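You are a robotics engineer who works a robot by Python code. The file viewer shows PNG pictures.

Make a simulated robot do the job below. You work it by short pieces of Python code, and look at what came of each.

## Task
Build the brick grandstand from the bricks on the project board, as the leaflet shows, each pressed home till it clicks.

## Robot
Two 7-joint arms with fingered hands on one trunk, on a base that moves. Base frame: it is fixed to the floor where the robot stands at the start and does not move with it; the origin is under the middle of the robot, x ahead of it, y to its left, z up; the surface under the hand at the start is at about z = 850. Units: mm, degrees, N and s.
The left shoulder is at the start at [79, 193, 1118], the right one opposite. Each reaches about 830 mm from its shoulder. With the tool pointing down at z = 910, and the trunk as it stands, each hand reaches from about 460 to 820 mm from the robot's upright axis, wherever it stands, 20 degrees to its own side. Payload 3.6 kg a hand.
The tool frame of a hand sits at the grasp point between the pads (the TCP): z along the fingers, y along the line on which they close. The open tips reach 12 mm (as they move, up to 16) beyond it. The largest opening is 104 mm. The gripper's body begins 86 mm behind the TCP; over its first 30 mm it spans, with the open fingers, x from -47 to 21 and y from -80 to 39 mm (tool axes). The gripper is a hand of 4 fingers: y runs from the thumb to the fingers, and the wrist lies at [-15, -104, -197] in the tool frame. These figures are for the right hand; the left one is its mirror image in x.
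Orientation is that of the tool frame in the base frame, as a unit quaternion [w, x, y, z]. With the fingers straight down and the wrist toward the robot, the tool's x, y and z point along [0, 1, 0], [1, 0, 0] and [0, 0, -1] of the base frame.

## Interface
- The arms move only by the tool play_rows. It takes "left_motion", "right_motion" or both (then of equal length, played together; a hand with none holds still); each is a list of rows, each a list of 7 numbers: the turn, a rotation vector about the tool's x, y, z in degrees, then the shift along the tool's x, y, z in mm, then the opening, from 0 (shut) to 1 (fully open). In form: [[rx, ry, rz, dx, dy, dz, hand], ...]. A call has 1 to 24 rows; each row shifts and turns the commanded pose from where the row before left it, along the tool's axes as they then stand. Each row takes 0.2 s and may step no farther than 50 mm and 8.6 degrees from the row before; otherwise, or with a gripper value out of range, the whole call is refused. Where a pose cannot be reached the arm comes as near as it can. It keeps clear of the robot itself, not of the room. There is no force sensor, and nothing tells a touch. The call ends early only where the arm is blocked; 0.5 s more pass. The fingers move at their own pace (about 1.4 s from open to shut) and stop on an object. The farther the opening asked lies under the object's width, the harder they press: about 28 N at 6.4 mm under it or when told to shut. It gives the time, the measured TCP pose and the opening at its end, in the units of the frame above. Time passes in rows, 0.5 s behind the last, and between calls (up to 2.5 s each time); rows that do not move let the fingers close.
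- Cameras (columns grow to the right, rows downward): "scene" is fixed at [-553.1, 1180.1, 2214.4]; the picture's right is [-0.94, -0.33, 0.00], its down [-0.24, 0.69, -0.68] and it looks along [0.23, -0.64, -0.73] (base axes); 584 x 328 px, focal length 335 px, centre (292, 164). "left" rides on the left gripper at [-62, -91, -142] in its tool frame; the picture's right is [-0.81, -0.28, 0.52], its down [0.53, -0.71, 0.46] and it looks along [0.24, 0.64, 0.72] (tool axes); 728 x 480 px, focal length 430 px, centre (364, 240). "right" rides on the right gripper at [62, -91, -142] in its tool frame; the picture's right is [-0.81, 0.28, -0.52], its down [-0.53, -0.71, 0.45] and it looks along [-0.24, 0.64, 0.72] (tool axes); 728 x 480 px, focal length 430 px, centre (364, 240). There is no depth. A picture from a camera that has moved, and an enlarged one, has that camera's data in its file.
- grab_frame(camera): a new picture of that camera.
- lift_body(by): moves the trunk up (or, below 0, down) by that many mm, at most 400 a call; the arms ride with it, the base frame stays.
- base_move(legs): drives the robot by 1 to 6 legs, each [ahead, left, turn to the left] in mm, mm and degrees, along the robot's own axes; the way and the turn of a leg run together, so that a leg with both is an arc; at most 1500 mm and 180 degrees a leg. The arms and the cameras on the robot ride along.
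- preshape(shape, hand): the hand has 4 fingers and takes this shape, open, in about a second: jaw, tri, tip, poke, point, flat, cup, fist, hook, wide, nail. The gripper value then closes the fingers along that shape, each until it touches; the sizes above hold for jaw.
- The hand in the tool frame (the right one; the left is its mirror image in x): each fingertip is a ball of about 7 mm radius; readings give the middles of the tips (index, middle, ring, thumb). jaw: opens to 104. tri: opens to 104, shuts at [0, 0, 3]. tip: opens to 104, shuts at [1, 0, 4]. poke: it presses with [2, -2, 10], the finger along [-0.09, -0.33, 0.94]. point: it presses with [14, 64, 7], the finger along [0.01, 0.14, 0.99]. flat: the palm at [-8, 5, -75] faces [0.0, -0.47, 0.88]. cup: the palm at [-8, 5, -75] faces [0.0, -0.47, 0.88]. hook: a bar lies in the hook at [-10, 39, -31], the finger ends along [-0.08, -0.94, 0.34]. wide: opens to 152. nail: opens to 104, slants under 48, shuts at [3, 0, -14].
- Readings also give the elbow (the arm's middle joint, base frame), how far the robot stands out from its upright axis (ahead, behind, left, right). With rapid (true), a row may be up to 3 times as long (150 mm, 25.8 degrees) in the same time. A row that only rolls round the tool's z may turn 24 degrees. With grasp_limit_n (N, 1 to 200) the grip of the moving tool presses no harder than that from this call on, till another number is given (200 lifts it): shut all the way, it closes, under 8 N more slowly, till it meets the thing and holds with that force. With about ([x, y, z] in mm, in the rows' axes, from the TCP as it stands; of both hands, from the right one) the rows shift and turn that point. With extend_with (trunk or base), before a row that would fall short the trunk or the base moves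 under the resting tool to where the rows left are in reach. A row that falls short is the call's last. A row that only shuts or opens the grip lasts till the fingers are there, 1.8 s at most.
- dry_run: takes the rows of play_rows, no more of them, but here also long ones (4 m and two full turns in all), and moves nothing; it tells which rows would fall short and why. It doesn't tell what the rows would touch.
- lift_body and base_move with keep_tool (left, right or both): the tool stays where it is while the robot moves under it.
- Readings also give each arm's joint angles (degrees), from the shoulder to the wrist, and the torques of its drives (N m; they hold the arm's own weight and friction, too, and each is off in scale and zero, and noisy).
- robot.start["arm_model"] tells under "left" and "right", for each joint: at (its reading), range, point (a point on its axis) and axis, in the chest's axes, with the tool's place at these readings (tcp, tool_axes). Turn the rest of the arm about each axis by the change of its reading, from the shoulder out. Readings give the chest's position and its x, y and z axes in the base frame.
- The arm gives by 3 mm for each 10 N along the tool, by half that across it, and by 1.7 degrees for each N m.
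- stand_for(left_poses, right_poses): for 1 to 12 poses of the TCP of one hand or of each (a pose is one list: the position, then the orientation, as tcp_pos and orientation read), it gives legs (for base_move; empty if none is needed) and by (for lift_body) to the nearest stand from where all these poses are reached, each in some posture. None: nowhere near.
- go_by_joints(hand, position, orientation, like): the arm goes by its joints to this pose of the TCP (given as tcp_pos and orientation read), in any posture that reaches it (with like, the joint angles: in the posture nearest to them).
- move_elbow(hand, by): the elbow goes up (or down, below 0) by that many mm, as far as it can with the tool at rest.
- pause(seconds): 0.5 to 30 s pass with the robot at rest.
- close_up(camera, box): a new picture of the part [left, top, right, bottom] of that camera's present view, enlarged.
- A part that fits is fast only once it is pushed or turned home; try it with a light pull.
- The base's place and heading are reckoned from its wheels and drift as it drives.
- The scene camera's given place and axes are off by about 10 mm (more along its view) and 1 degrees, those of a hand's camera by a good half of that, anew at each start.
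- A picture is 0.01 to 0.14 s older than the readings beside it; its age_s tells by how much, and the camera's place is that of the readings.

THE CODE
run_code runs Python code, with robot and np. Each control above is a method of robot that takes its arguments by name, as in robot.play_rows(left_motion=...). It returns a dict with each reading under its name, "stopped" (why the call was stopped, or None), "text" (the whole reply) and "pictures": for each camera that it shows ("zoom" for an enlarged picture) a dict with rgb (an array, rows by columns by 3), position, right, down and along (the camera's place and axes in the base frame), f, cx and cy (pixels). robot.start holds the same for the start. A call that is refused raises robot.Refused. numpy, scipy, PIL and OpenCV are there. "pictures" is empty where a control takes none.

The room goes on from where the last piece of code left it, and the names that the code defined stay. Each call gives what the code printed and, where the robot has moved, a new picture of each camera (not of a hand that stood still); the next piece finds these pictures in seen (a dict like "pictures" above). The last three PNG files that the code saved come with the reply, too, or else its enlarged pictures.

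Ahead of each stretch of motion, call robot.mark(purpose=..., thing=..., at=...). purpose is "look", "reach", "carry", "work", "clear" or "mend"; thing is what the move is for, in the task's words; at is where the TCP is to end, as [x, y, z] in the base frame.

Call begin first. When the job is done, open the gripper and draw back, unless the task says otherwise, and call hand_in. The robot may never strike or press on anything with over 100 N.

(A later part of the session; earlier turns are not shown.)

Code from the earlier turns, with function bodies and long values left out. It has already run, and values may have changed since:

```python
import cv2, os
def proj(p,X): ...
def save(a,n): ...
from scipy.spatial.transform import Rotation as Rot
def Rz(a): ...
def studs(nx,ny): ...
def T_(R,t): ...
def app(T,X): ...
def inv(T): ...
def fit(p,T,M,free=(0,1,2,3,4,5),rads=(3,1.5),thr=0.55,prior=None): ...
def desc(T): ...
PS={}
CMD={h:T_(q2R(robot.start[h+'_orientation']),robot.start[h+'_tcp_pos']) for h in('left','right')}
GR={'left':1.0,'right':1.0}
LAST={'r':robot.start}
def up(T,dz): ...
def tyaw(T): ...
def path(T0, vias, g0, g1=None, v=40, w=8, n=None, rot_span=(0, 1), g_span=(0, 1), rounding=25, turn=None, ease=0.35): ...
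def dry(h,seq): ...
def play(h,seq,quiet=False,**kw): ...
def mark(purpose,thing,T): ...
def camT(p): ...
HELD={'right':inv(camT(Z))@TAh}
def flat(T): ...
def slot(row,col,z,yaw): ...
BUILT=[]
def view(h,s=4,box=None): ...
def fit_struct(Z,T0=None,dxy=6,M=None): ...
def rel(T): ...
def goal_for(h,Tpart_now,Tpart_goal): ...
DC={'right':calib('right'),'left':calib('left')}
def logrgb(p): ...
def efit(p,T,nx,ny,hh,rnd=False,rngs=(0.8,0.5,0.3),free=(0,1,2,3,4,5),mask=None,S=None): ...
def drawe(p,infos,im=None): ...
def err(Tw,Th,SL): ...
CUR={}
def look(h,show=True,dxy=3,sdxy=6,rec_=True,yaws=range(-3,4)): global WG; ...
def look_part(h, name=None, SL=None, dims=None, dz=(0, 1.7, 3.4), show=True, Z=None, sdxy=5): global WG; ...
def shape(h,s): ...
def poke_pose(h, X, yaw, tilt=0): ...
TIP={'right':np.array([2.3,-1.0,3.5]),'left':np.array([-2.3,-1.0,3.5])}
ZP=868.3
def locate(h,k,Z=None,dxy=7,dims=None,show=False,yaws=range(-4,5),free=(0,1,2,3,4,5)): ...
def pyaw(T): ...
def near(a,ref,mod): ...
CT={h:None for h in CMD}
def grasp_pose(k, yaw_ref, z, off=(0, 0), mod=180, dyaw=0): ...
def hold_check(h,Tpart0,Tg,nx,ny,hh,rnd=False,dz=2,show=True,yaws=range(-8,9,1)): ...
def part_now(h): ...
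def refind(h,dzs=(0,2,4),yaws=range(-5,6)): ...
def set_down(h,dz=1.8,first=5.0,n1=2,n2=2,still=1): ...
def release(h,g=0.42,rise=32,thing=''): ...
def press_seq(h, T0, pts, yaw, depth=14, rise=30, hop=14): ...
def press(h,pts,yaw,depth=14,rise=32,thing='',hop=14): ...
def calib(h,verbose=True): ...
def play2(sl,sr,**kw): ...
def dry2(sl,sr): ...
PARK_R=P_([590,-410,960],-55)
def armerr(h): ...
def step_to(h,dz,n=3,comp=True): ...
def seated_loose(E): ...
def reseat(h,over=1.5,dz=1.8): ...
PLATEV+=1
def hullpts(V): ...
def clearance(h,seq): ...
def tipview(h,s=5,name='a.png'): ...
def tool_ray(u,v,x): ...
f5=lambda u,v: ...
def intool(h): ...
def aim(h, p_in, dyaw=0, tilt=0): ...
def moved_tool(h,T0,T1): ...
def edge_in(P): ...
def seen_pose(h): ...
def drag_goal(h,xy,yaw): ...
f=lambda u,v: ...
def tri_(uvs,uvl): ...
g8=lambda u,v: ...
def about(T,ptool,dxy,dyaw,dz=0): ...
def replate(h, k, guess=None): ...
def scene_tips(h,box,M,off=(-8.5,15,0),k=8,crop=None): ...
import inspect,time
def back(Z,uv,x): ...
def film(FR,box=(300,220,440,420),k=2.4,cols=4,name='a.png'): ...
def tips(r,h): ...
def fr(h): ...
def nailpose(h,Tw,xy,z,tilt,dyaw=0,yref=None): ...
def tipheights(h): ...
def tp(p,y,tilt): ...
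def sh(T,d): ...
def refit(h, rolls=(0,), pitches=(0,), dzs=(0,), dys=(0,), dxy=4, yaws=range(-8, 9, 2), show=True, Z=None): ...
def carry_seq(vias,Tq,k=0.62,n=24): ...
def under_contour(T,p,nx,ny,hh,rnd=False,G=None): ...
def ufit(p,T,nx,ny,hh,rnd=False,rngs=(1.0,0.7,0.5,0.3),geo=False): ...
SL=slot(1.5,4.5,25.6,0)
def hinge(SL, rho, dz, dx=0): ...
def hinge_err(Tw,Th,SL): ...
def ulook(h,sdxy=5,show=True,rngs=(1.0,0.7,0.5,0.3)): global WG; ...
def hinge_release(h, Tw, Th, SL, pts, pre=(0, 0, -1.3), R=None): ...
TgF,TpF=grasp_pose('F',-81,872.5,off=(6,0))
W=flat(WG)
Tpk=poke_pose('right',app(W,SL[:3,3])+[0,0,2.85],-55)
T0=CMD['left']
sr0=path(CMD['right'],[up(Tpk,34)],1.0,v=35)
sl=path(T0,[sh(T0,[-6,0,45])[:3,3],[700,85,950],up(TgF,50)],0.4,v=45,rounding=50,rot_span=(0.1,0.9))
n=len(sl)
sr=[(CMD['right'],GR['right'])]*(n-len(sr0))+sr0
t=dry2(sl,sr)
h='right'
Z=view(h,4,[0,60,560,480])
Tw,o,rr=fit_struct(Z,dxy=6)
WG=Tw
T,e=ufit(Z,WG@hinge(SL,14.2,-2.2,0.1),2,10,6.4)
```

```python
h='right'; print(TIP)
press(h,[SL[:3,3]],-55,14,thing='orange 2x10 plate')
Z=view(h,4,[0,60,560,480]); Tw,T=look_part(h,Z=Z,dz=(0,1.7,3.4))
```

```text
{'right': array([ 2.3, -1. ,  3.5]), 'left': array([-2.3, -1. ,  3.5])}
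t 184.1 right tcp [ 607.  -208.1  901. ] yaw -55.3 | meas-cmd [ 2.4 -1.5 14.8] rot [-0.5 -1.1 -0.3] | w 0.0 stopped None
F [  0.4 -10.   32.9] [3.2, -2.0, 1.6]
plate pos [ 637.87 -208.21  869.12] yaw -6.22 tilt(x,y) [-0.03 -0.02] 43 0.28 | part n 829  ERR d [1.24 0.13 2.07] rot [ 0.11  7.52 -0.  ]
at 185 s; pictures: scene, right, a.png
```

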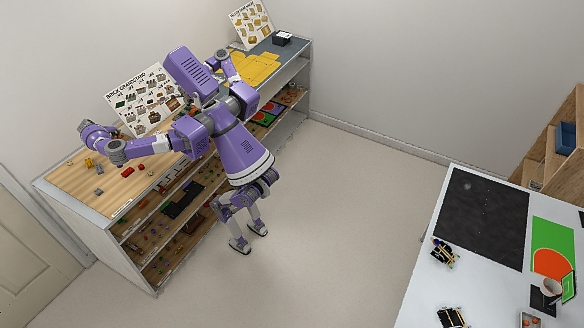

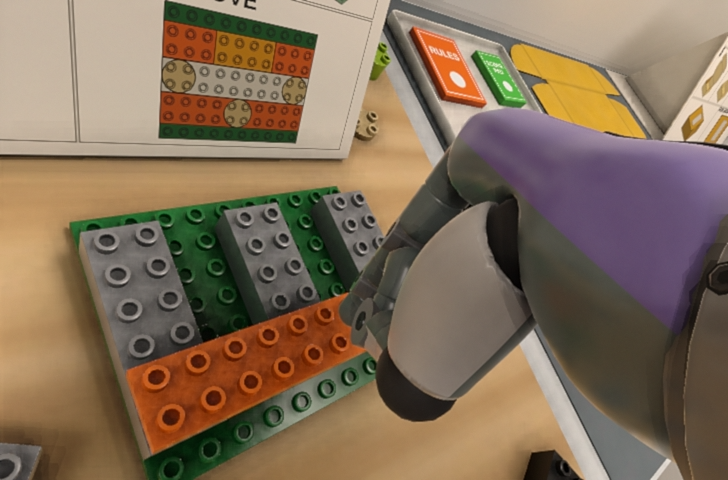

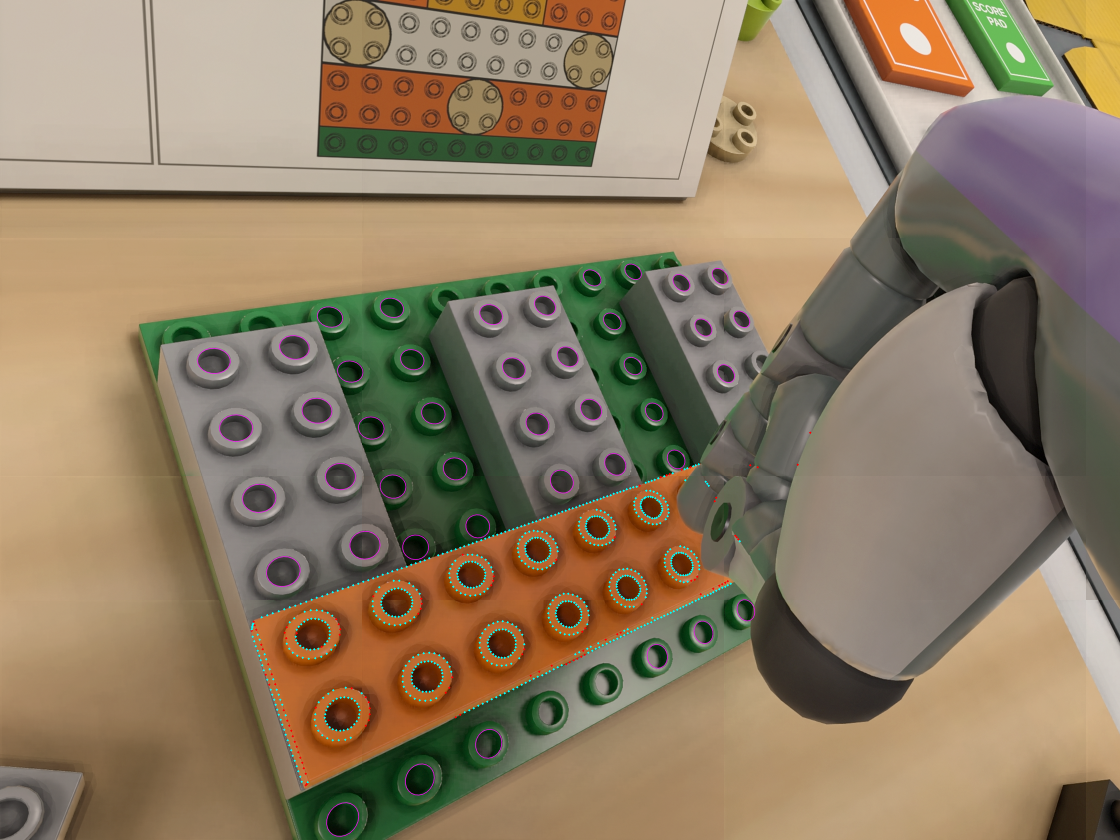

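```python
h='right'
press(h,[SL[:3,3]+[-6.5,0,5.0]],-55,14,thing='orange 2x10 plate',rise=28)
Z=view(h,4,[0,60,560,480]); Tw,T=look_part(h,Z=Z,dz=(0,1.7,3.4))
```

```text
t 186.8 right tcp [ 599.3 -206.2  902.1] yaw -55.1 | meas-cmd [ 1.  -0.  10.9] rot [-0.  -0.4 -0.1] | w 0.0 stopped None
F [-0.6 -3.1 18.4] [3.4, -2.6, 2.3]
plate pos [ 636.08 -209.4   868.69] yaw -5.78 tilt(x,y) [0.05 0.05] 43 0.21 | part n 788  ERR d [-0.06  0.06  0.2 ] rot [ 0.09 -1.23  0.01]
at 188 s; pictures: scene, right, a.png
```

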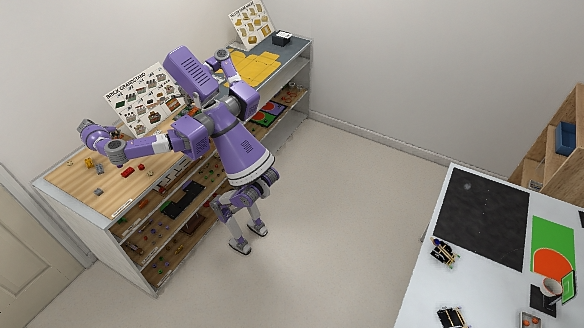

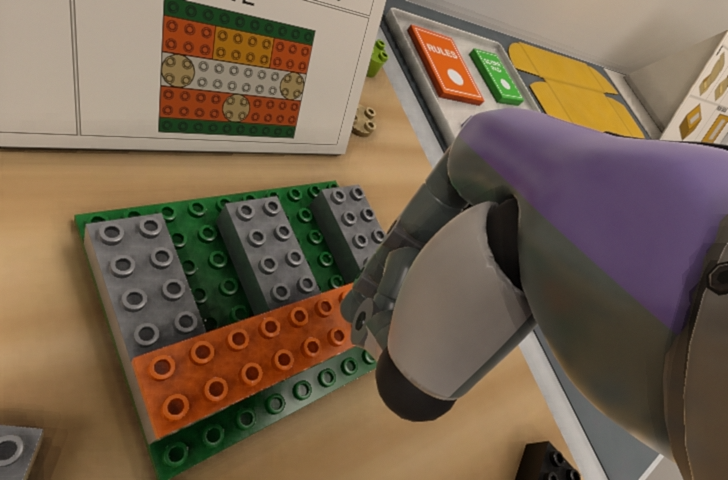

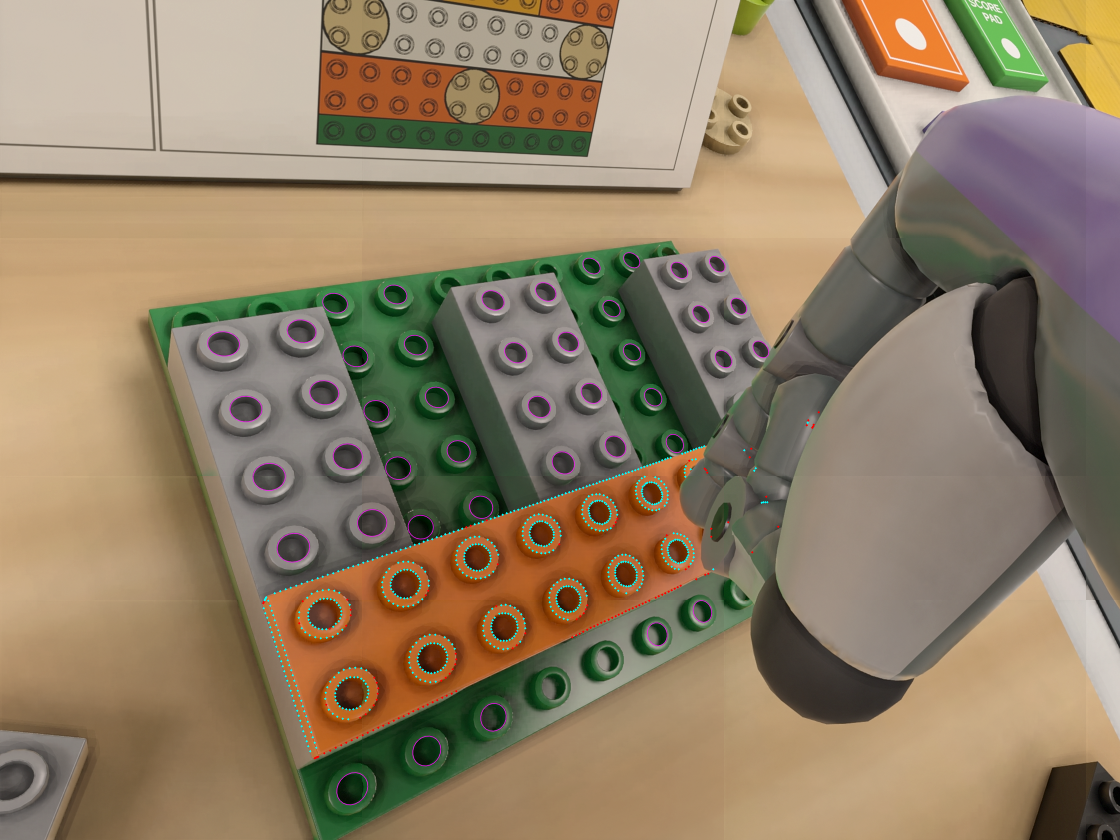

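```python
for dz in (0,-0.3,0.3):
    T,e=efit(Z,WG@up(SL,dz),2,10,6.4,rngs=(0.45,0.3,0.2)); print(e['n'],rel(err(WG,T,SL)))
T,o,rr=fit(Z,WG@SL,studs(2,10),rads=(1.5,1),thr=0.62); print(len(o),rr.max(),rel(err(WG,T,SL)))
for nme,S_,nx_,ny_,hh_ in BUILT:
    T,e=efit(Z,WG@S_,nx_,ny_,hh_,rngs=(0.45,0.3,0.2)); print(nme,e['n'],rel(err(WG,T,S_)))
a=np.clip(255*(Z['rgb']/255.)**0.75,0,255).astype(np.uint8); save(cv2.resize(a[1000:1620,420:1100],None,fx=1.8,fy=1.8,interpolation=cv2.INTER_CUBIC),'a.png')
```

```text
786 d [-0.05  0.05  0.18] rot [ 0.06 -1.25  0.  ]
787 d [-0.05  0.05  0.18] rot [ 0.06 -1.25  0.  ]
786 d [-0.05  0.05  0.18] rot [ 0.06 -1.25  0.  ]
12 0.01918563237282309 d [-0.08  0.05  0.19] rot [-0.04 -1.01 -0.01]
A 639 d [ 0.05 -0.01 -0.07] rot [-0.08 -0.01 -0.05]
B 410 d [ 0.07 -0.11 -0.2 ] rot [-0.04 -0.01 -0.02]
C 763 d [ 0.08 -0.05 -0.22] rot [ 0.03 -0.02 -0.02]
at 188 s; pictures: a.png
```

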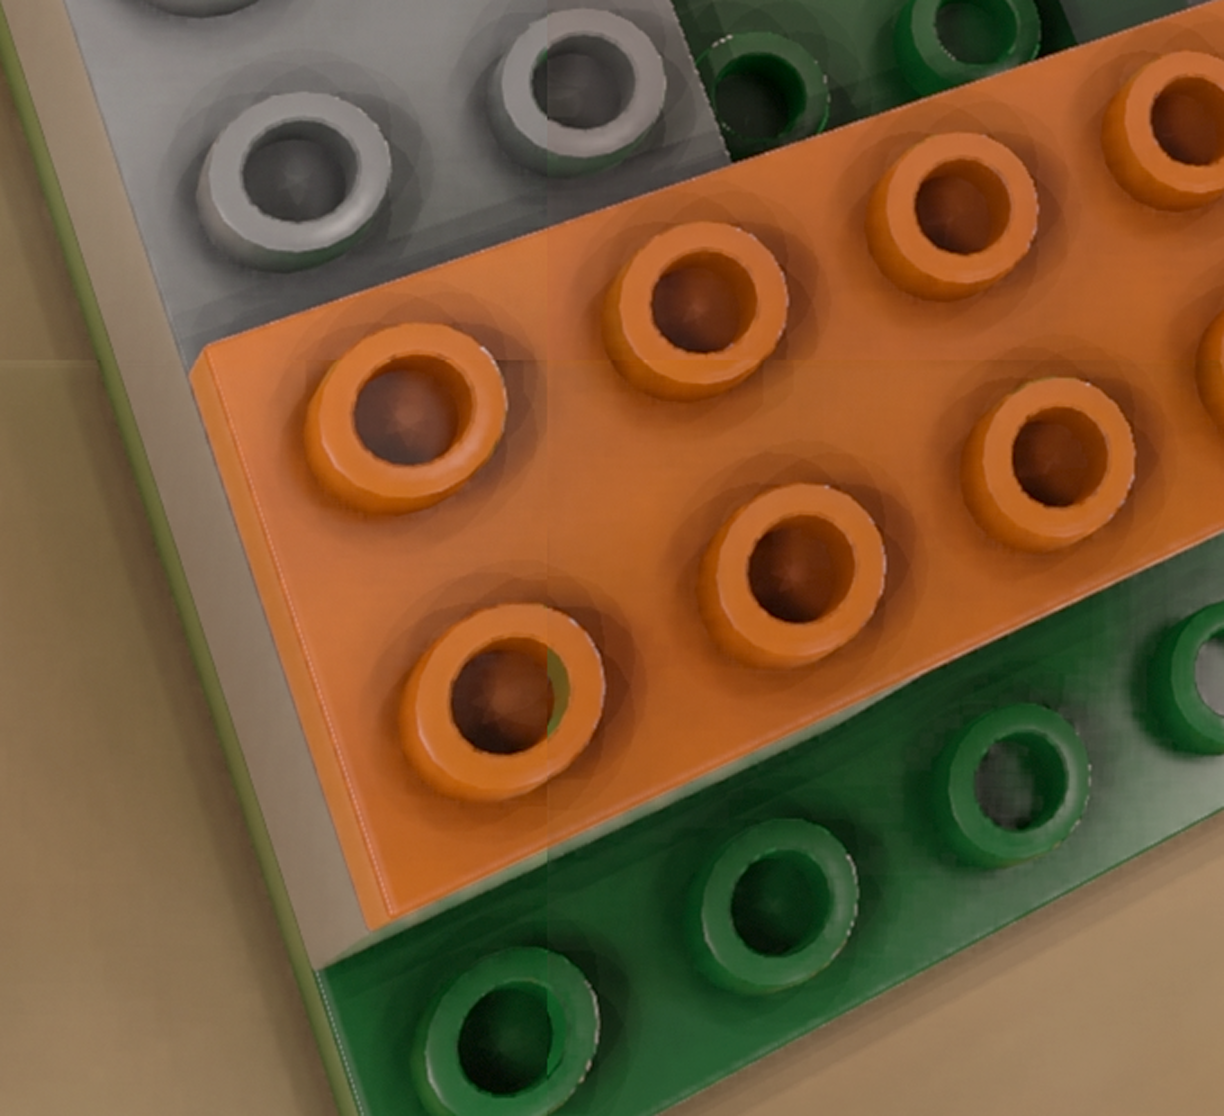

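```python
h='right'
press(h,[SL[:3,3]+[0.3,0,0]],-55,14,thing='orange 2x10 plate',rise=30)
Z=view(h,4,[0,60,560,480]); Tw,T=look_part(h,Z=Z,dz=(0,1.7),show=False)
```

```text
t 189.5 right tcp [ 604.6 -209.5  900. ] yaw -55.3 | meas-cmd [ 1.4 -1.2 13.8] rot [-0.4 -0.9 -0.3] | w 0.0 stopped None
F [-0.7 -8.6 27.8] [4.0, -2.0, 2.7]
plate pos [ 636.69 -209.63  868.23] yaw -5.68 tilt(x,y) [ 0.02 -0.03] 42 0.23 | part n 782  ERR d [0.12 0.06 0.03] rot [0.08 0.03 0.01]
at 191 s; pictures: scene, right, _.png
```

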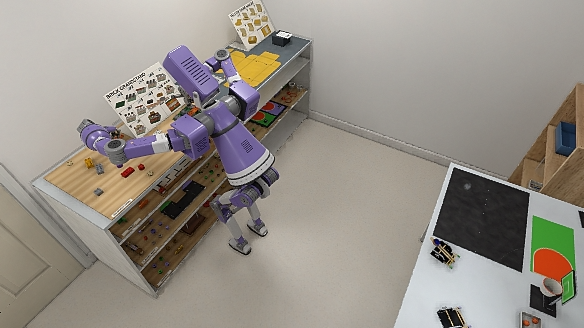

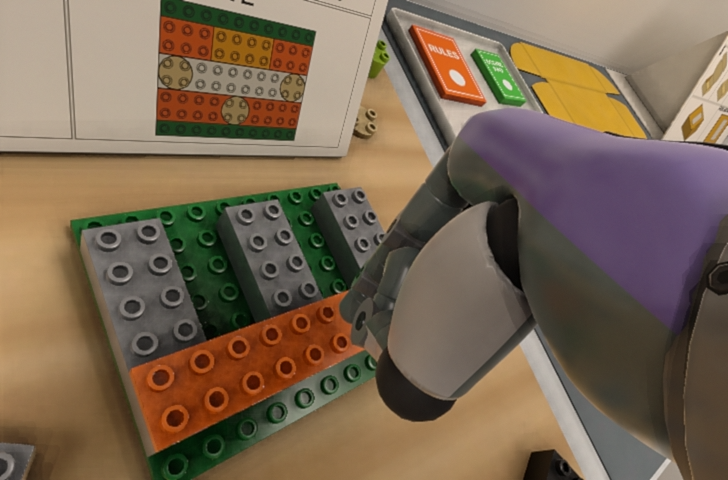

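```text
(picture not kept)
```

```python
BUILT.append(('O1',SL,2,10,6.4)); PLATEV+=1
h='left'; mark('reach','grey 2x4 brick',TgF)
T,e,Z=locate(h,'F',show=True); print(armerr(h))
```

```text
F pos [844.88 198.31 880.61] yaw 98.42 tilt(x,y) [0.08 0.12] studs 6 edges 538 moved [-0.6  0.8 -0.5]
[1.16646477 1.3343932  1.35672791]
at 191 s; pictures: b.png
```

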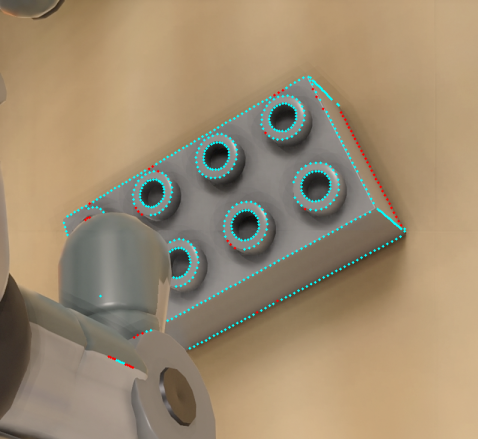

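```python
def setcur(h,k,SL,thing):
    M=PS[k][1]; CUR[h]=dict(name=k,nx=2,ny=len(M)//2,h=6.4 if k[0] in 'OWT' else 19.2,SL=SL,thing=thing,rnd=k in('Rr','Gr','Pr') or k[0]=='T')
def grab(h,T,Z,p_in,g=0.23,lift=24,g0=0.46,dyaw=0,tilt=0,wait=0,**kw):
    # T: the part as just seen in Z. Down on it, close, lift.
    c=CUR[h]; Tl=flat(T); Tt=camT(Z)@inv(CT[h]@DC[h]); Tl=T_(Rz(near(pyaw(Tl),tyaw(Tt),90 if c['ny']==2 else 180)),Tl[:3,3]); HELD[h]=inv(camT(Z))@Tl
    T0=CMD[h]; Tg=aim(h,p_in,dyaw,tilt); Ta=up(Tg,min(26,T0[2,3]-Tg[2,3]-4))
    seq=path(T0,[Ta[:3,3],Tg],GR[h],g0,n=6,g_span=(0,0.5),rot_span=(0,0.6),rounding=8)+[(Tg,g0),(Tg,g)]+[(Tg,g)]*(1+wait)
    t=dry(h,seq)['text']
    if not t.startswith('every'): print(t); return None
    mark('reach',c['thing'],Tg); r=play(h,seq,**kw); moved_tool(h,T0,Tg); c['I0']=intool(h).copy()
    mark('carry',c['thing'],up(Tg,lift)); r=play(h,path(Tg,[up(Tg,lift)],g,n=3),quiet=True); print(tips(r,h))
    Tp0=Tg@c['I0']; return hold_check(h,Tp0,Tg,c['nx'],c['ny'],c['h'],c['rnd'])
setcur(h,'F',slot(4.5,4.5,38.4,-90),'grey 2x4 brick')
shape(h,'jaw')
grab(h,T,Z,[6,0,-8.9])
```

```text
jaw 93.7 [[-6.4, 55.1, 3.5], [11.1, 52.1, 3.6], [27.5, 52.4, 2.4], [-1.3, -57.1, 1.8]] None
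t 194.0 left tcp [836.6 196.9 870.6] yaw -81.5 | meas-cmd [0.1 1.1 0.9] rot [-0.1  0.1 -0.1] | w 29.2 stopped None
t 195.1 w 21.8 idx [-4.9, 18.2, 4.1] th [-1.0, -18.7, 3.5] ring z 0.7
held n 314 in tool [ 5.9 -1.  -5.2] rot [ 0.8 -0.5 -3.9] [[-4.9, 18.2, 4.1], [11.2, 17.5, 3.7], [27.9, 18.7, 0.7], [-1.0, -18.7, 3.5]]
at 195 s; pictures: scene, left, a.png
```

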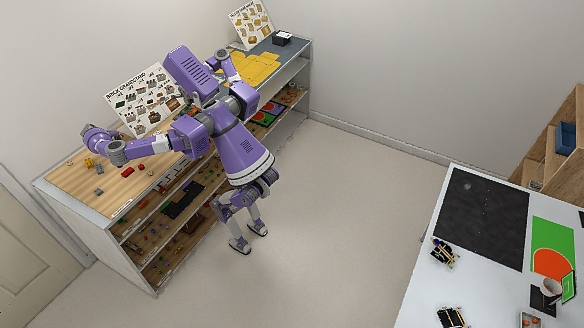

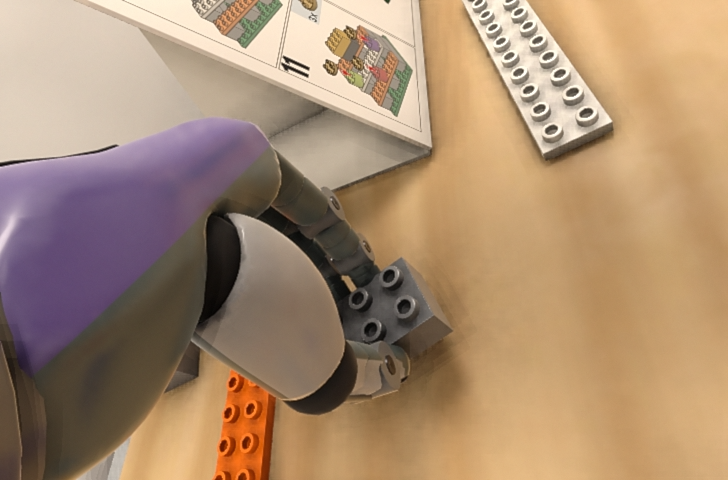

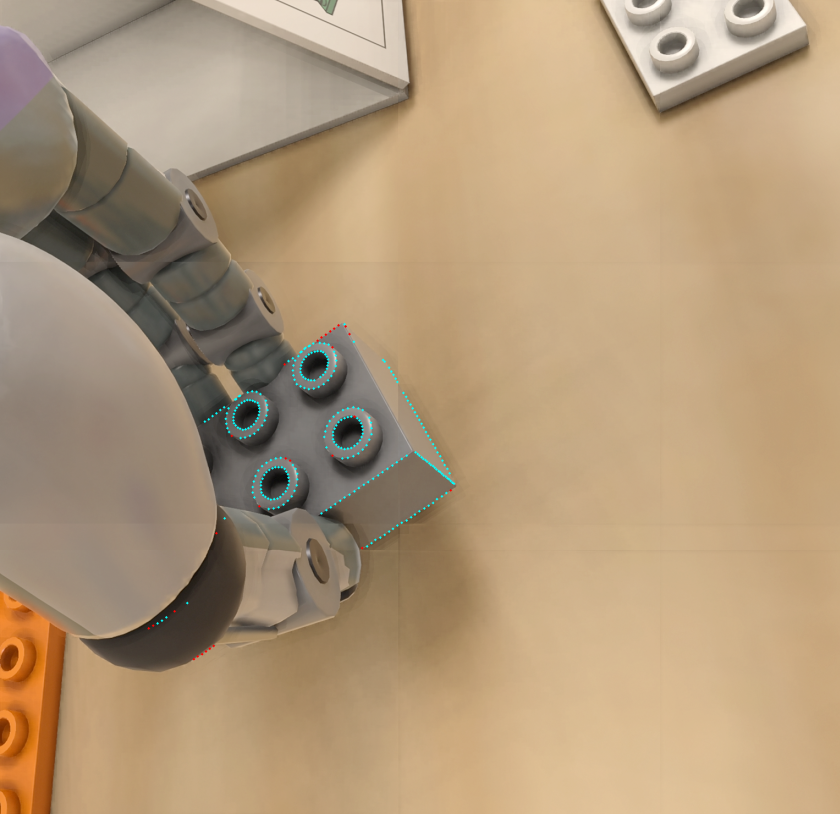

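```python
def carry2(h,lift,other=None,hover=11,over=18,sag=1.5,via=None,turn=None,still=1,delay=0,**kw):
    c=CUR[h]; SL=c['SL']; Tn=part_now(h); W=flat(WG); W[2,3]=ZP
    Tp=goal_for(h,Tn,W@SL); Tv=up(Tp,hover+sag); zc=max(CMD[h][2,3]+lift,Tv[2,3]+over)
    a=CMD[h][:3,3].copy(); a[2]=zc if via is None else min(zc,a[2]+lift); b=Tv[:3,3].copy(); b[2]=zc
    kw.setdefault('rot_span',(0.1,0.85)); kw.setdefault('v',46); kw.setdefault('rounding',50)
    vs=[] if via is None else [np.r_[v_,zc] for v_ in np.atleast_2d(via)]
    seq=path(CMD[h],[a]+vs+[b,Tv],GR[h],turn=turn,**kw)
    seq=seq[:-1]+path(seq[-2][0],[Tv],GR[h],n=2)+[seq[-1]]*still
    seq=[(CMD[h],GR[h])]*delay+seq
    print(len(seq),'rows, goal',Tp[:3,3].round(1),'yaw %.1f'%tyaw(Tp),clearance(h,seq))
    if other is None:
        t=dry(h,seq)['text']
        if not t.startswith('every'): print(t); return None
        mark('carry',c['thing'],Tp); return play(h,seq)
    sl,sr=(seq,other) if h=='left' else (other,seq); t=dry2(sl,sr)
    if not t.startswith('every'): print(t); return None
    mark('carry',c['thing'],Tp); return play2(sl,sr)
h='left'
def topark(): return path(CMD['right'],[up(CMD['right'],15)[:3,3],PARK_R],GR['right'],v=35)
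r=carry2(h,12,other=topark(),via=[715,70])
if r: refind(h); Tw,Th=look(h,dxy=0)
```

```text
15 rows, goal [ 646.7 -211.3  901.5] yaw -99.6 leaflet 30 wall 173
t 198.6 left tcp [ 646.8 -210.   914.4] yaw -99.8 | meas-cmd [0.1 1.3 0.4] rot [-0.1  0.1 -0.2] | w 21.6 stopped None
t 198.6 right tcp [ 592.  -410.6  962.4] yaw -55.1 | meas-cmd [ 2.  -0.6  2.4] rot [ 0.1  0.4 -0.1] | w 0.0 stopped None
refind n 380 d [-0.95  0.73 -0.57] rot [-0.17 -1.11  0.23] in tool [ 6.5 -2.  -4.6]
plate pos [ 639.   -212.61  869.09] yaw -5.67 tilt(x,y) [ 0.12 -0.04] 42 0.19 | held n 383 slip d [ 0.    0.   -0.01] rot [-0.  0.  0.]
   ERR d [ 0.41  3.9  13.94] rot [-1.2   0.25 -0.  ] | torq [15.69, -0.47, 7.3, -1.09, 0.3, 0.61, -0.07]
at 199 s; pictures: scene, right, left, a.png
```

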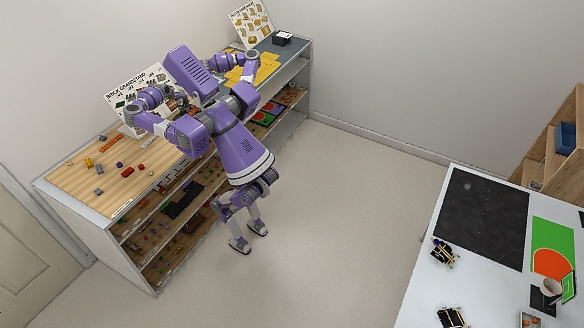

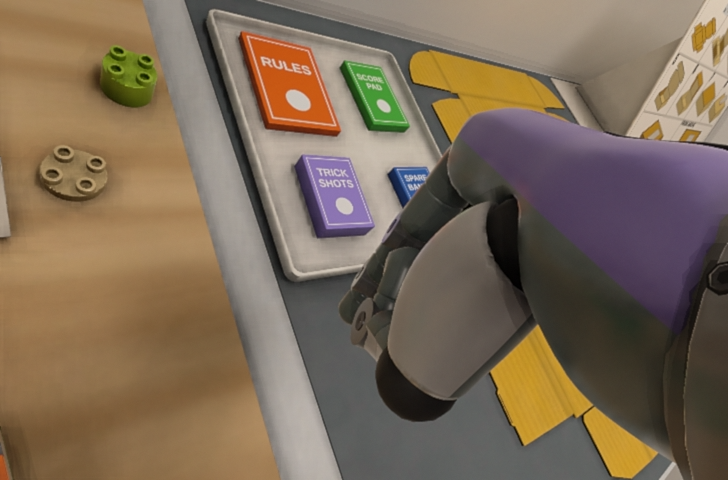

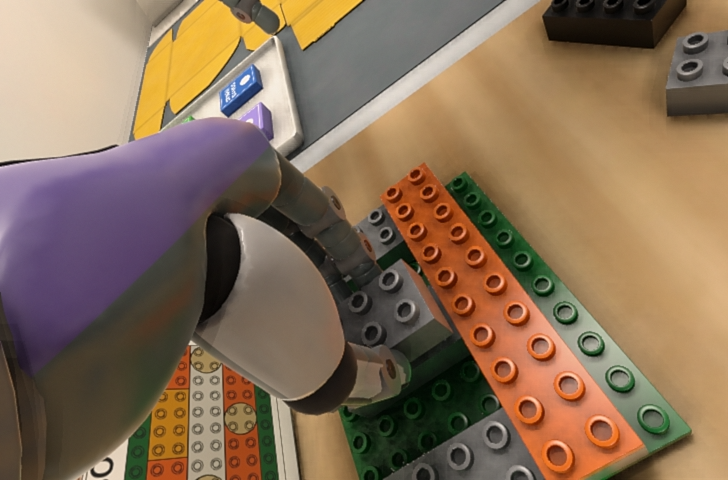

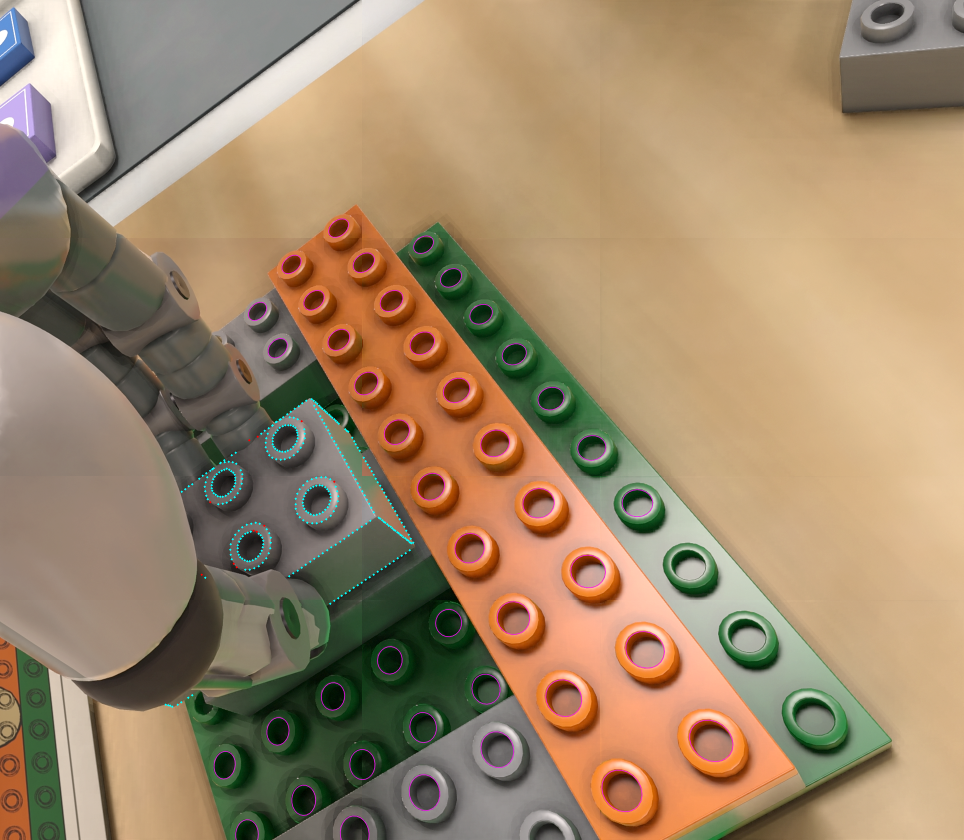

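```python
step_to(h,7.5); Tw,Th=look(h,dxy=0,show=False)
```

```text
arm err [1.2 0.7 1.6] k 0.57
t 199.5 left tcp [ 646.1 -211.5  911. ] yaw -99.6 | meas-cmd [-0.5  3.1  2.6] rot [ 0.2 -0.1 -0.1] | w 24.2 stopped None
plate pos [ 638.91 -211.75  868.81] yaw -5.64 tilt(x,y) [ 0.06 -0.  ] 41 0.15 | held n 383 slip d [-0.08 -0.02  0.5 ] rot [-0.01  1.19  0.02]
   ERR d [0.25 1.15 9.31] rot [ 1.39 -0.17  0.06] | torq [16.69, 0.18, 6.71, -0.83, 0.14, 0.64, -0.02]
at 199 s; pictures: scene, left, _.png
```

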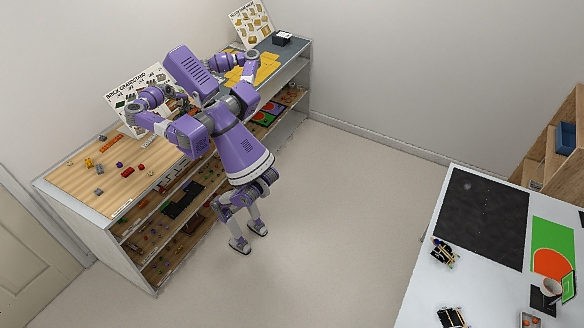

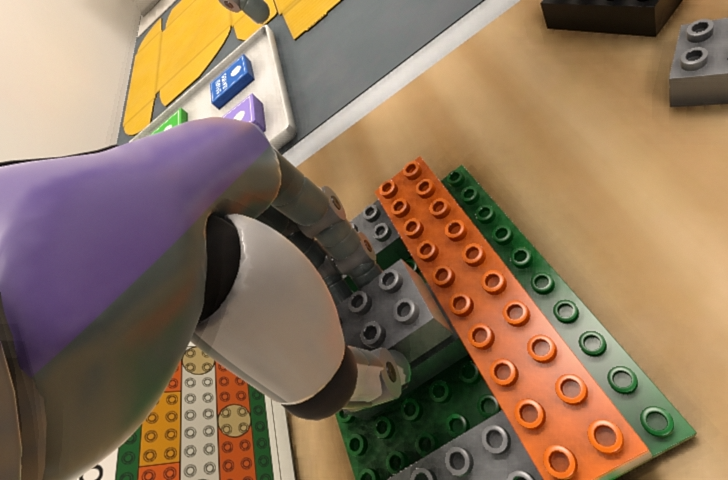

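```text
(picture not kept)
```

```python
set_down(h,first=6.5); Tw,Th=look(h,dxy=2); print(tips(LAST['r'],h))
```

```text
t 200.8 left tcp [ 645.7 -215.9  905.4] yaw -99.8 | meas-cmd [-0.5  0.1  4.4] rot [-0.1 -0.1 -0.1] | w 24.2 stopped None
plate pos [ 639.61 -211.9   868.83] yaw -5.70 tilt(x,y) [-0.09 -0.02] 40 0.15 | held n 375 slip d [-0.16 -0.19  0.59] rot [-0.35  1.09 -0.06]
   ERR d [-0.05 -1.09  4.09] rot [ 0.89  0.36 -0.03] | torq [16.0, -0.44, 6.7, -0.73, 0.14, 0.74, -0.03]
t 200.8 w 24.2 idx [-4.9, 18.2, 4.1] th [0.4, -21.2, 3.5] ring z 0.8
at 201 s; pictures: scene, left, a.png
```

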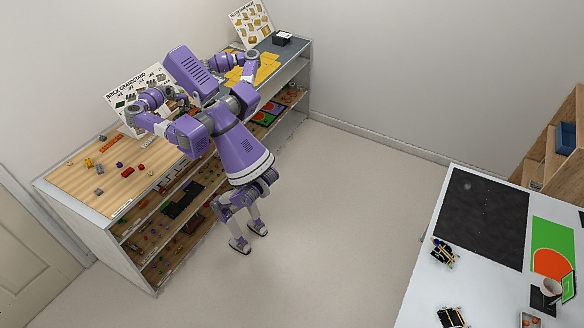

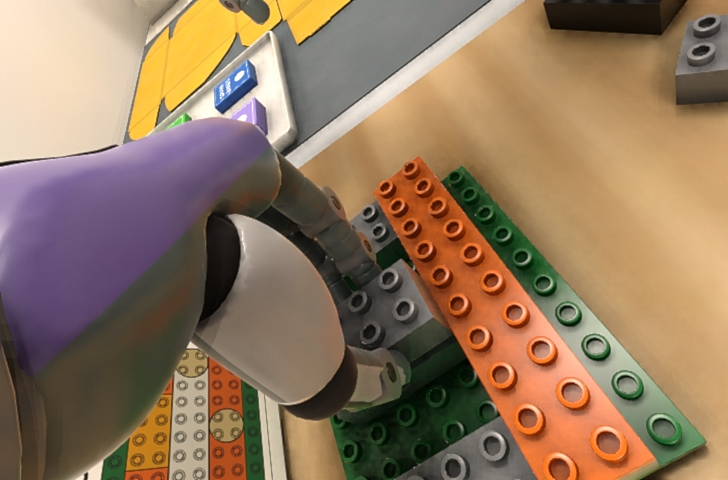

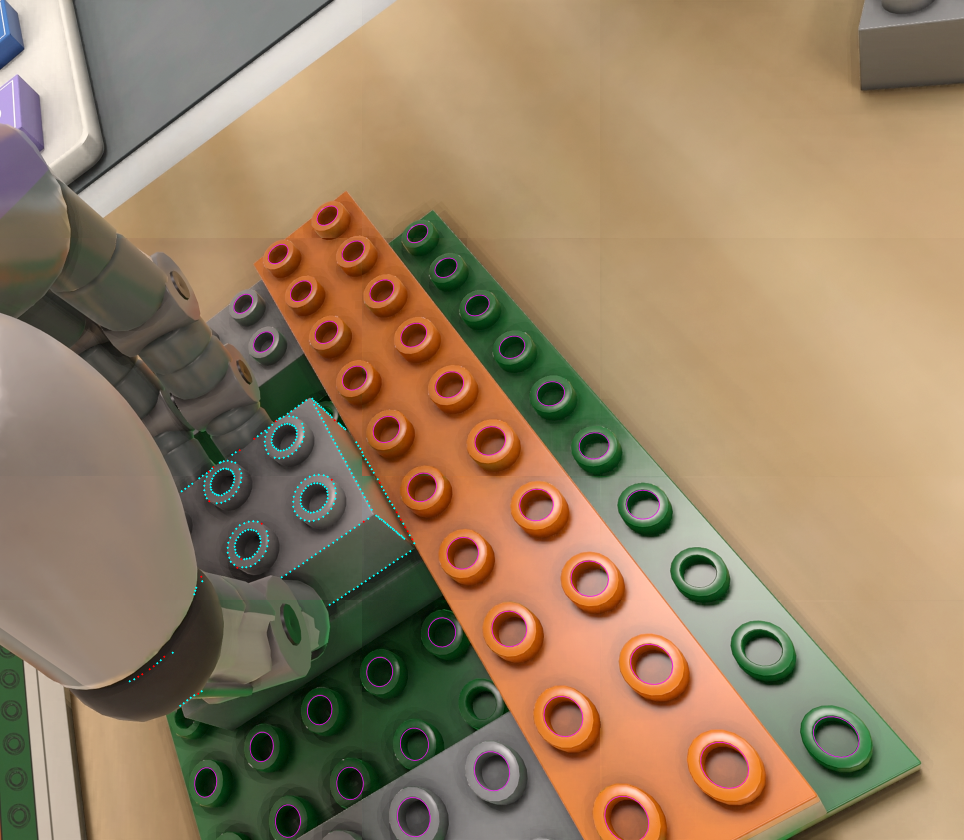

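```python
reseat(h); Tw,Th=look(h,dxy=2,show=False)
```

```text
t 202.1 left tcp [ 646.3 -212.9  902.5] yaw -99.8 | meas-cmd [-0.1  2.1  2.3] rot [ 0.2 -0.1 -0.2] | w 23.2 stopped None
plate pos [ 639.93 -211.29  868.32] yaw -5.61 tilt(x,y) [ 0.   -0.11] 39 0.15 | held n 373 slip d [0.19 0.29 1.04] rot [-0.13 -0.48  0.1 ]
   ERR d [-0.08  0.22  3.69] rot [-0.28  0.12 -0.05] | torq [15.96, 0.36, 6.71, -0.58, 0.33, 0.45, -0.06]
at 202 s; pictures: scene, _.png
```

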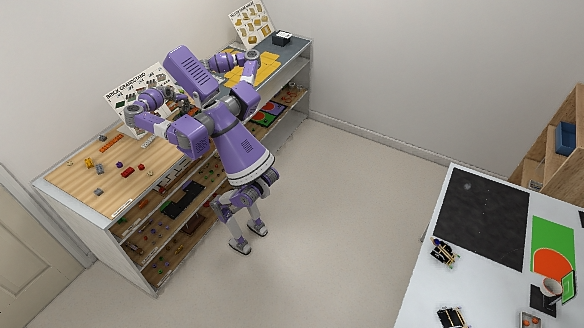

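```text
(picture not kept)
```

```python
def handoff(Thov,via,g=0.46,yawr=-55,turn=None,g_open=0.42,h='left',pt=None,rise=34,v=46):
    # h lets go and leaves for Thov; the other hand comes over the part with its poking finger
    o='right' if h=='left' else 'left'; CUR[o]=dict(CUR[h]); c=CUR[o]; W=flat(WG); W[2,3]=ZP
    Tpk=up(poke_pose(o,app(W,c['SL'][:3,3] if pt is None else pt)+[0,0,2.85],yawr),30); T0=CMD[h]
    zc=max(T0[2,3]+rise+8,Thov[2,3]); 
    s1=[(T0,g_open),(up(T0,8),g_open),(up(T0,22),g_open)]
    s1+=path(up(T0,22),[np.r_[T0[:2,3],zc]]+[np.r_[v_,zc] for v_ in np.atleast_2d(via)]+[Thov],g_open,g,v=v,rounding=40,rot_span=(0.1,0.95),turn=turn)
    s2=path(CMD[o],[up(Tpk,10)[:3,3],Tpk],GR[o],v=35); k=max(7,len(s1)-len(s2)); s2=[(CMD[o],GR[o])]*k+s2
    sl,sr=(s1,s2) if h=='left' else (s2,s1); t=dry2(sl,sr); print(len(s1),len(s2),clearance(h,s1),'|',clearance(o,s2))
    if not t.startswith('every'): print(t); return None
    mark('clear',c['thing'],up(T0,rise)); a=3
    play2(sl[:a],sr[:a]) if False else None
    return play2(sl,sr)
for yr in (48,-132):
    TgE,_=grasp_pose('E',yr,872.5,off=(6,0)); s=path(CMD[h],[up(CMD[h],40)[:3,3],[715,80,945],up(TgE,45),TgE],0.46,n=22,rot_span=(0.1,0.8)); print(yr,dry(h,s)['text'][:200])
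```

```text
48 every row is in reach
left fingertips at the last pose, as now bent (base frame): [[869.0, 365.0, 870.0], [857.0, 378.0, 870.0], [844.0, 388.0, 873.0], [838.0, 340.0, 871.0]]
-132 left hand would fall short: row 18, 19, 20 (row 18: joint 6 at its end (1 is at the shoulder); short by 13.0 mm and 1.0 degrees; no clear posture reaches the last pose from here; it does with the base
at 202 s; pictures: scene
```

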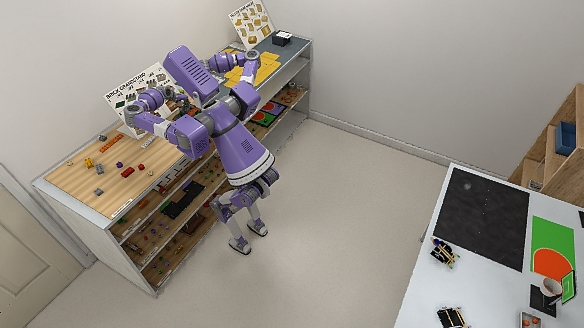

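```python
def swap(h,Thov,via,g=0.46,yawr=-55,turn=None,pt=None,v=46,thing=None,lag=4,rot_span=(0.05,0.95)):
    # h leaves for Thov; the other hand comes over the part with its poking finger
    o='right' if h=='left' else 'left'; CUR[o]=dict(CUR[h]); c=CUR[o]; W=flat(WG); W[2,3]=ZP
    Tpk=up(poke_pose(o,app(W,c['SL'][:3,3] if pt is None else pt)+[0,0,2.85],yawr),30); T0=CMD[h]
    zc=max(T0[2,3]+6,Thov[2,3])
    s1=path(T0,[np.r_[v_[:2],zc if len(v_)<3 else v_[2]] for v_ in via]+[Thov],GR[h],g,v=v,rounding=50,rot_span=rot_span,turn=turn)
    s2=path(CMD[o],[up(Tpk,10)[:3,3],Tpk],GR[o],v=35); k=max(lag,len(s1)-len(s2)); s2=[(CMD[o],GR[o])]*k+s2
    sl,sr=(s1,s2) if h=='left' else (s2,s1); t=dry2(sl,sr); print(len(s1),len(s2),clearance(h,s1),'|',clearance(o,s2))
    if not t.startswith('every'): print(t); return None
    mark('reach',thing or c['thing'],Thov); return play2(sl,sr)
release(h,thing='grey 2x4 brick')
TgE,_=grasp_pose('E',48,872.5,off=(6,0))
r=swap('left',up(TgE,45),[[705,60]])
if r: Tw,T=look_part('right',dz=(2.5,3.5))
```

```text
21 21 leaflet 62 wall 195 | leaflet 82 wall 271
t 208.8 left tcp [851.9 355.6 920. ] yaw 47.7 | meas-cmd [-0.4  0.6  2.5] rot [-0.  -0.1 -0.1] | w 45.6 stopped None
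t 208.8 right tcp [ 657.8 -213.4  944.2] yaw -55.1 | meas-cmd [3.3 1.6 1.2] rot [-0.1  0.3 -0.1] | w 0.0 stopped None
plate pos [ 635.84 -210.06  867.71] yaw -5.48 tilt(x,y) [ 0.09 -0.  ] 29 0.18 | part n 574  ERR d [0.   0.14 3.65] rot [-0.41 -0.2   0.03]
at 209 s; pictures: scene, right, left, a.png
```

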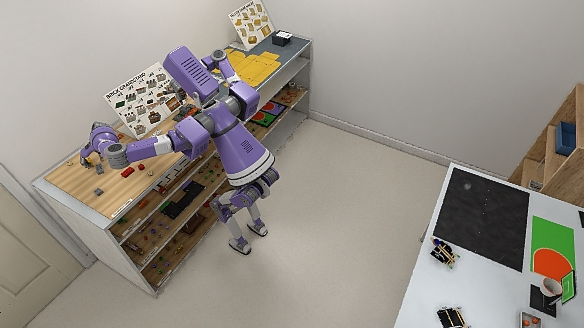

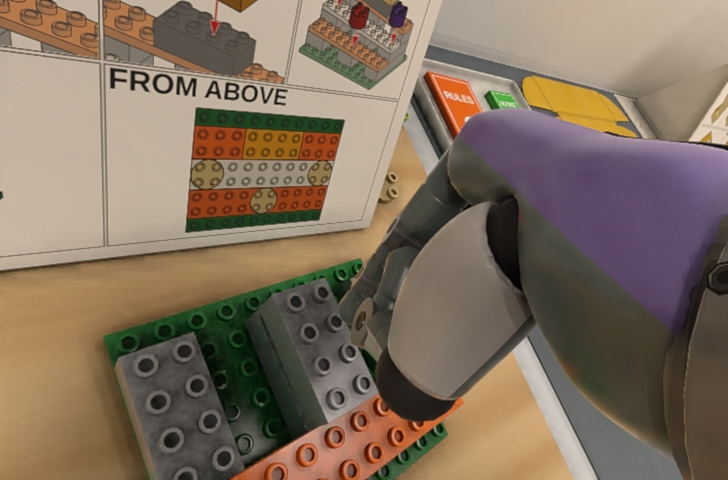

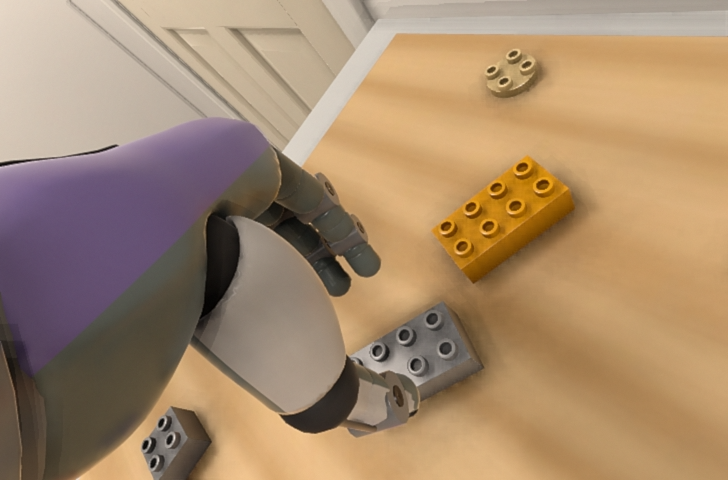

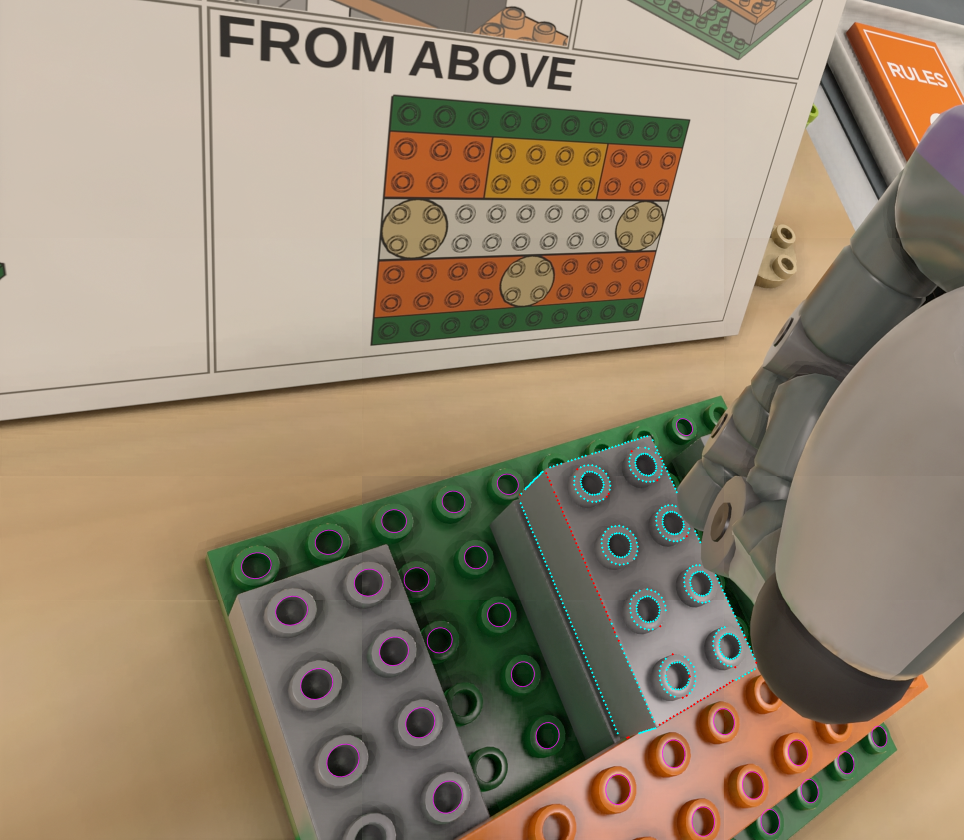

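```python
def home(h='right',yaw=-55,depth=14,pts=None,show=False,rise=30):
    c=CUR[h]; press(h,pts or [c['SL'][:3,3]],yaw,depth,thing=c['thing'],rise=rise)
    Tw,T=look_part(h,dz=(0,1.7,3.4),show=show); E=err(Tw,T,c['SL'])
    ok=abs(E[2,3])<0.35 and np.abs(E[:2,3]).max()<0.4 and np.degrees(Rot.from_matrix(E[:3,:3]).magnitude())<0.7
    print('seated' if ok else 'NOT seated'); return ok
def built(h):
    global PLATEV
    c=CUR[h]; BUILT.append((c['name'],c['SL'],c['nx'],c['ny'],c['h'])); PLATEV+=1
if home(): built('right')
T,e,Z=locate('left','E',show=True); print(armerr('left'))
```

```text
t 210.7 right tcp [ 651.8 -215.9  912.9] yaw -55.2 | meas-cmd [ 1.3 -2.2 13.9] rot [-0.1 -0.9 -0.2] | w 0.0 stopped None
F [ 1.1 -3.8 24.8] [2.4, -3.0, 3.0]
plate pos [ 638.55 -209.81  868.66] yaw -5.49 tilt(x,y) [-0.04  0.08] 34 0.19 | part n 539  ERR d [0.01 0.15 0.26] rot [ 0.01  0.01 -0.08]
seated
E pos [846.79 359.06 881.24] yaw 47.95 tilt(x,y) [ 0.28 -0.46] studs 5 edges 401 moved [-1.   0.   0.1]
[ 0.38794678 -0.4568362   3.18758801]
at 212 s; pictures: scene, right, _.png, b.png
```

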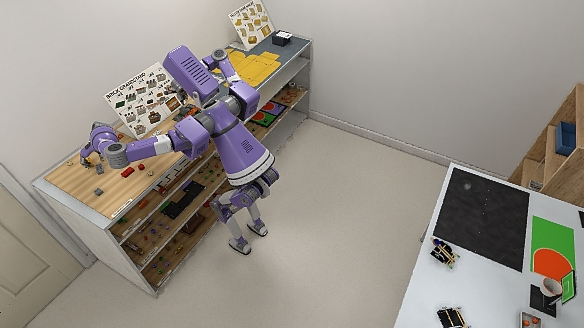

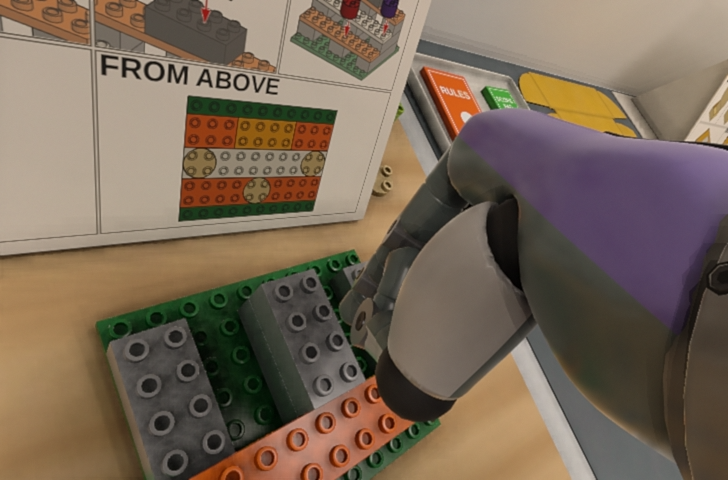

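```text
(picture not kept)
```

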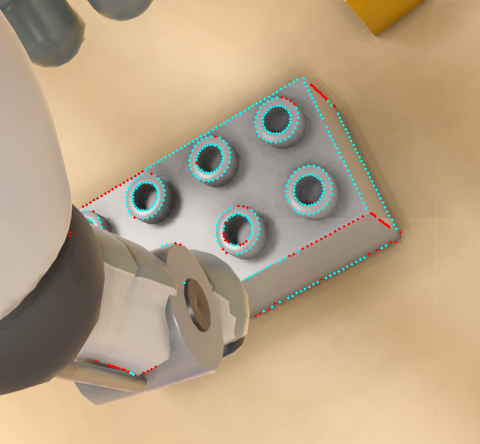

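```python
Zs=CUR['right']['Z']; uv=proj(Zs,app(WG,[16,15.7,15.2])).astype(int); a=np.clip(255*(Zs['rgb']/255.)**0.55,0,255).astype(np.uint8)
h='left'; setcur(h,'E',slot(4.5,0.5,38.4,-90),'grey 2x4 brick')
grab(h,T,Z,[6,0,-8.2])
save(cv2.resize(a[uv[1]-300:uv[1]+300,uv[0]-250:uv[0]+250],None,fx=1.5,fy=1.5,interpolation=cv2.INTER_CUBIC),'b.png')
```

```text
t 215.1 left tcp [849.7 355.6 874.4] yaw 48.3 | meas-cmd [ 0.4 -0.5  4.8] rot [-0.1 -0.2  0.2] | w 24.0 stopped None
t 216.2 w 22.3 idx [-6.4, 17.2, 3.0] th [-0.1, -15.9, 2.4] ring z -0.3
held n 146 in tool [ 5.9 13.9 16.3] rot [-0.3  0.4 -3.1] [[-6.4, 17.2, 3.0], [11.0, 17.4, 4.3], [26.5, 20.5, -0.3], [-0.1, -15.9, 2.4]]
at 216 s; pictures: scene, left, a.png, b.png
```

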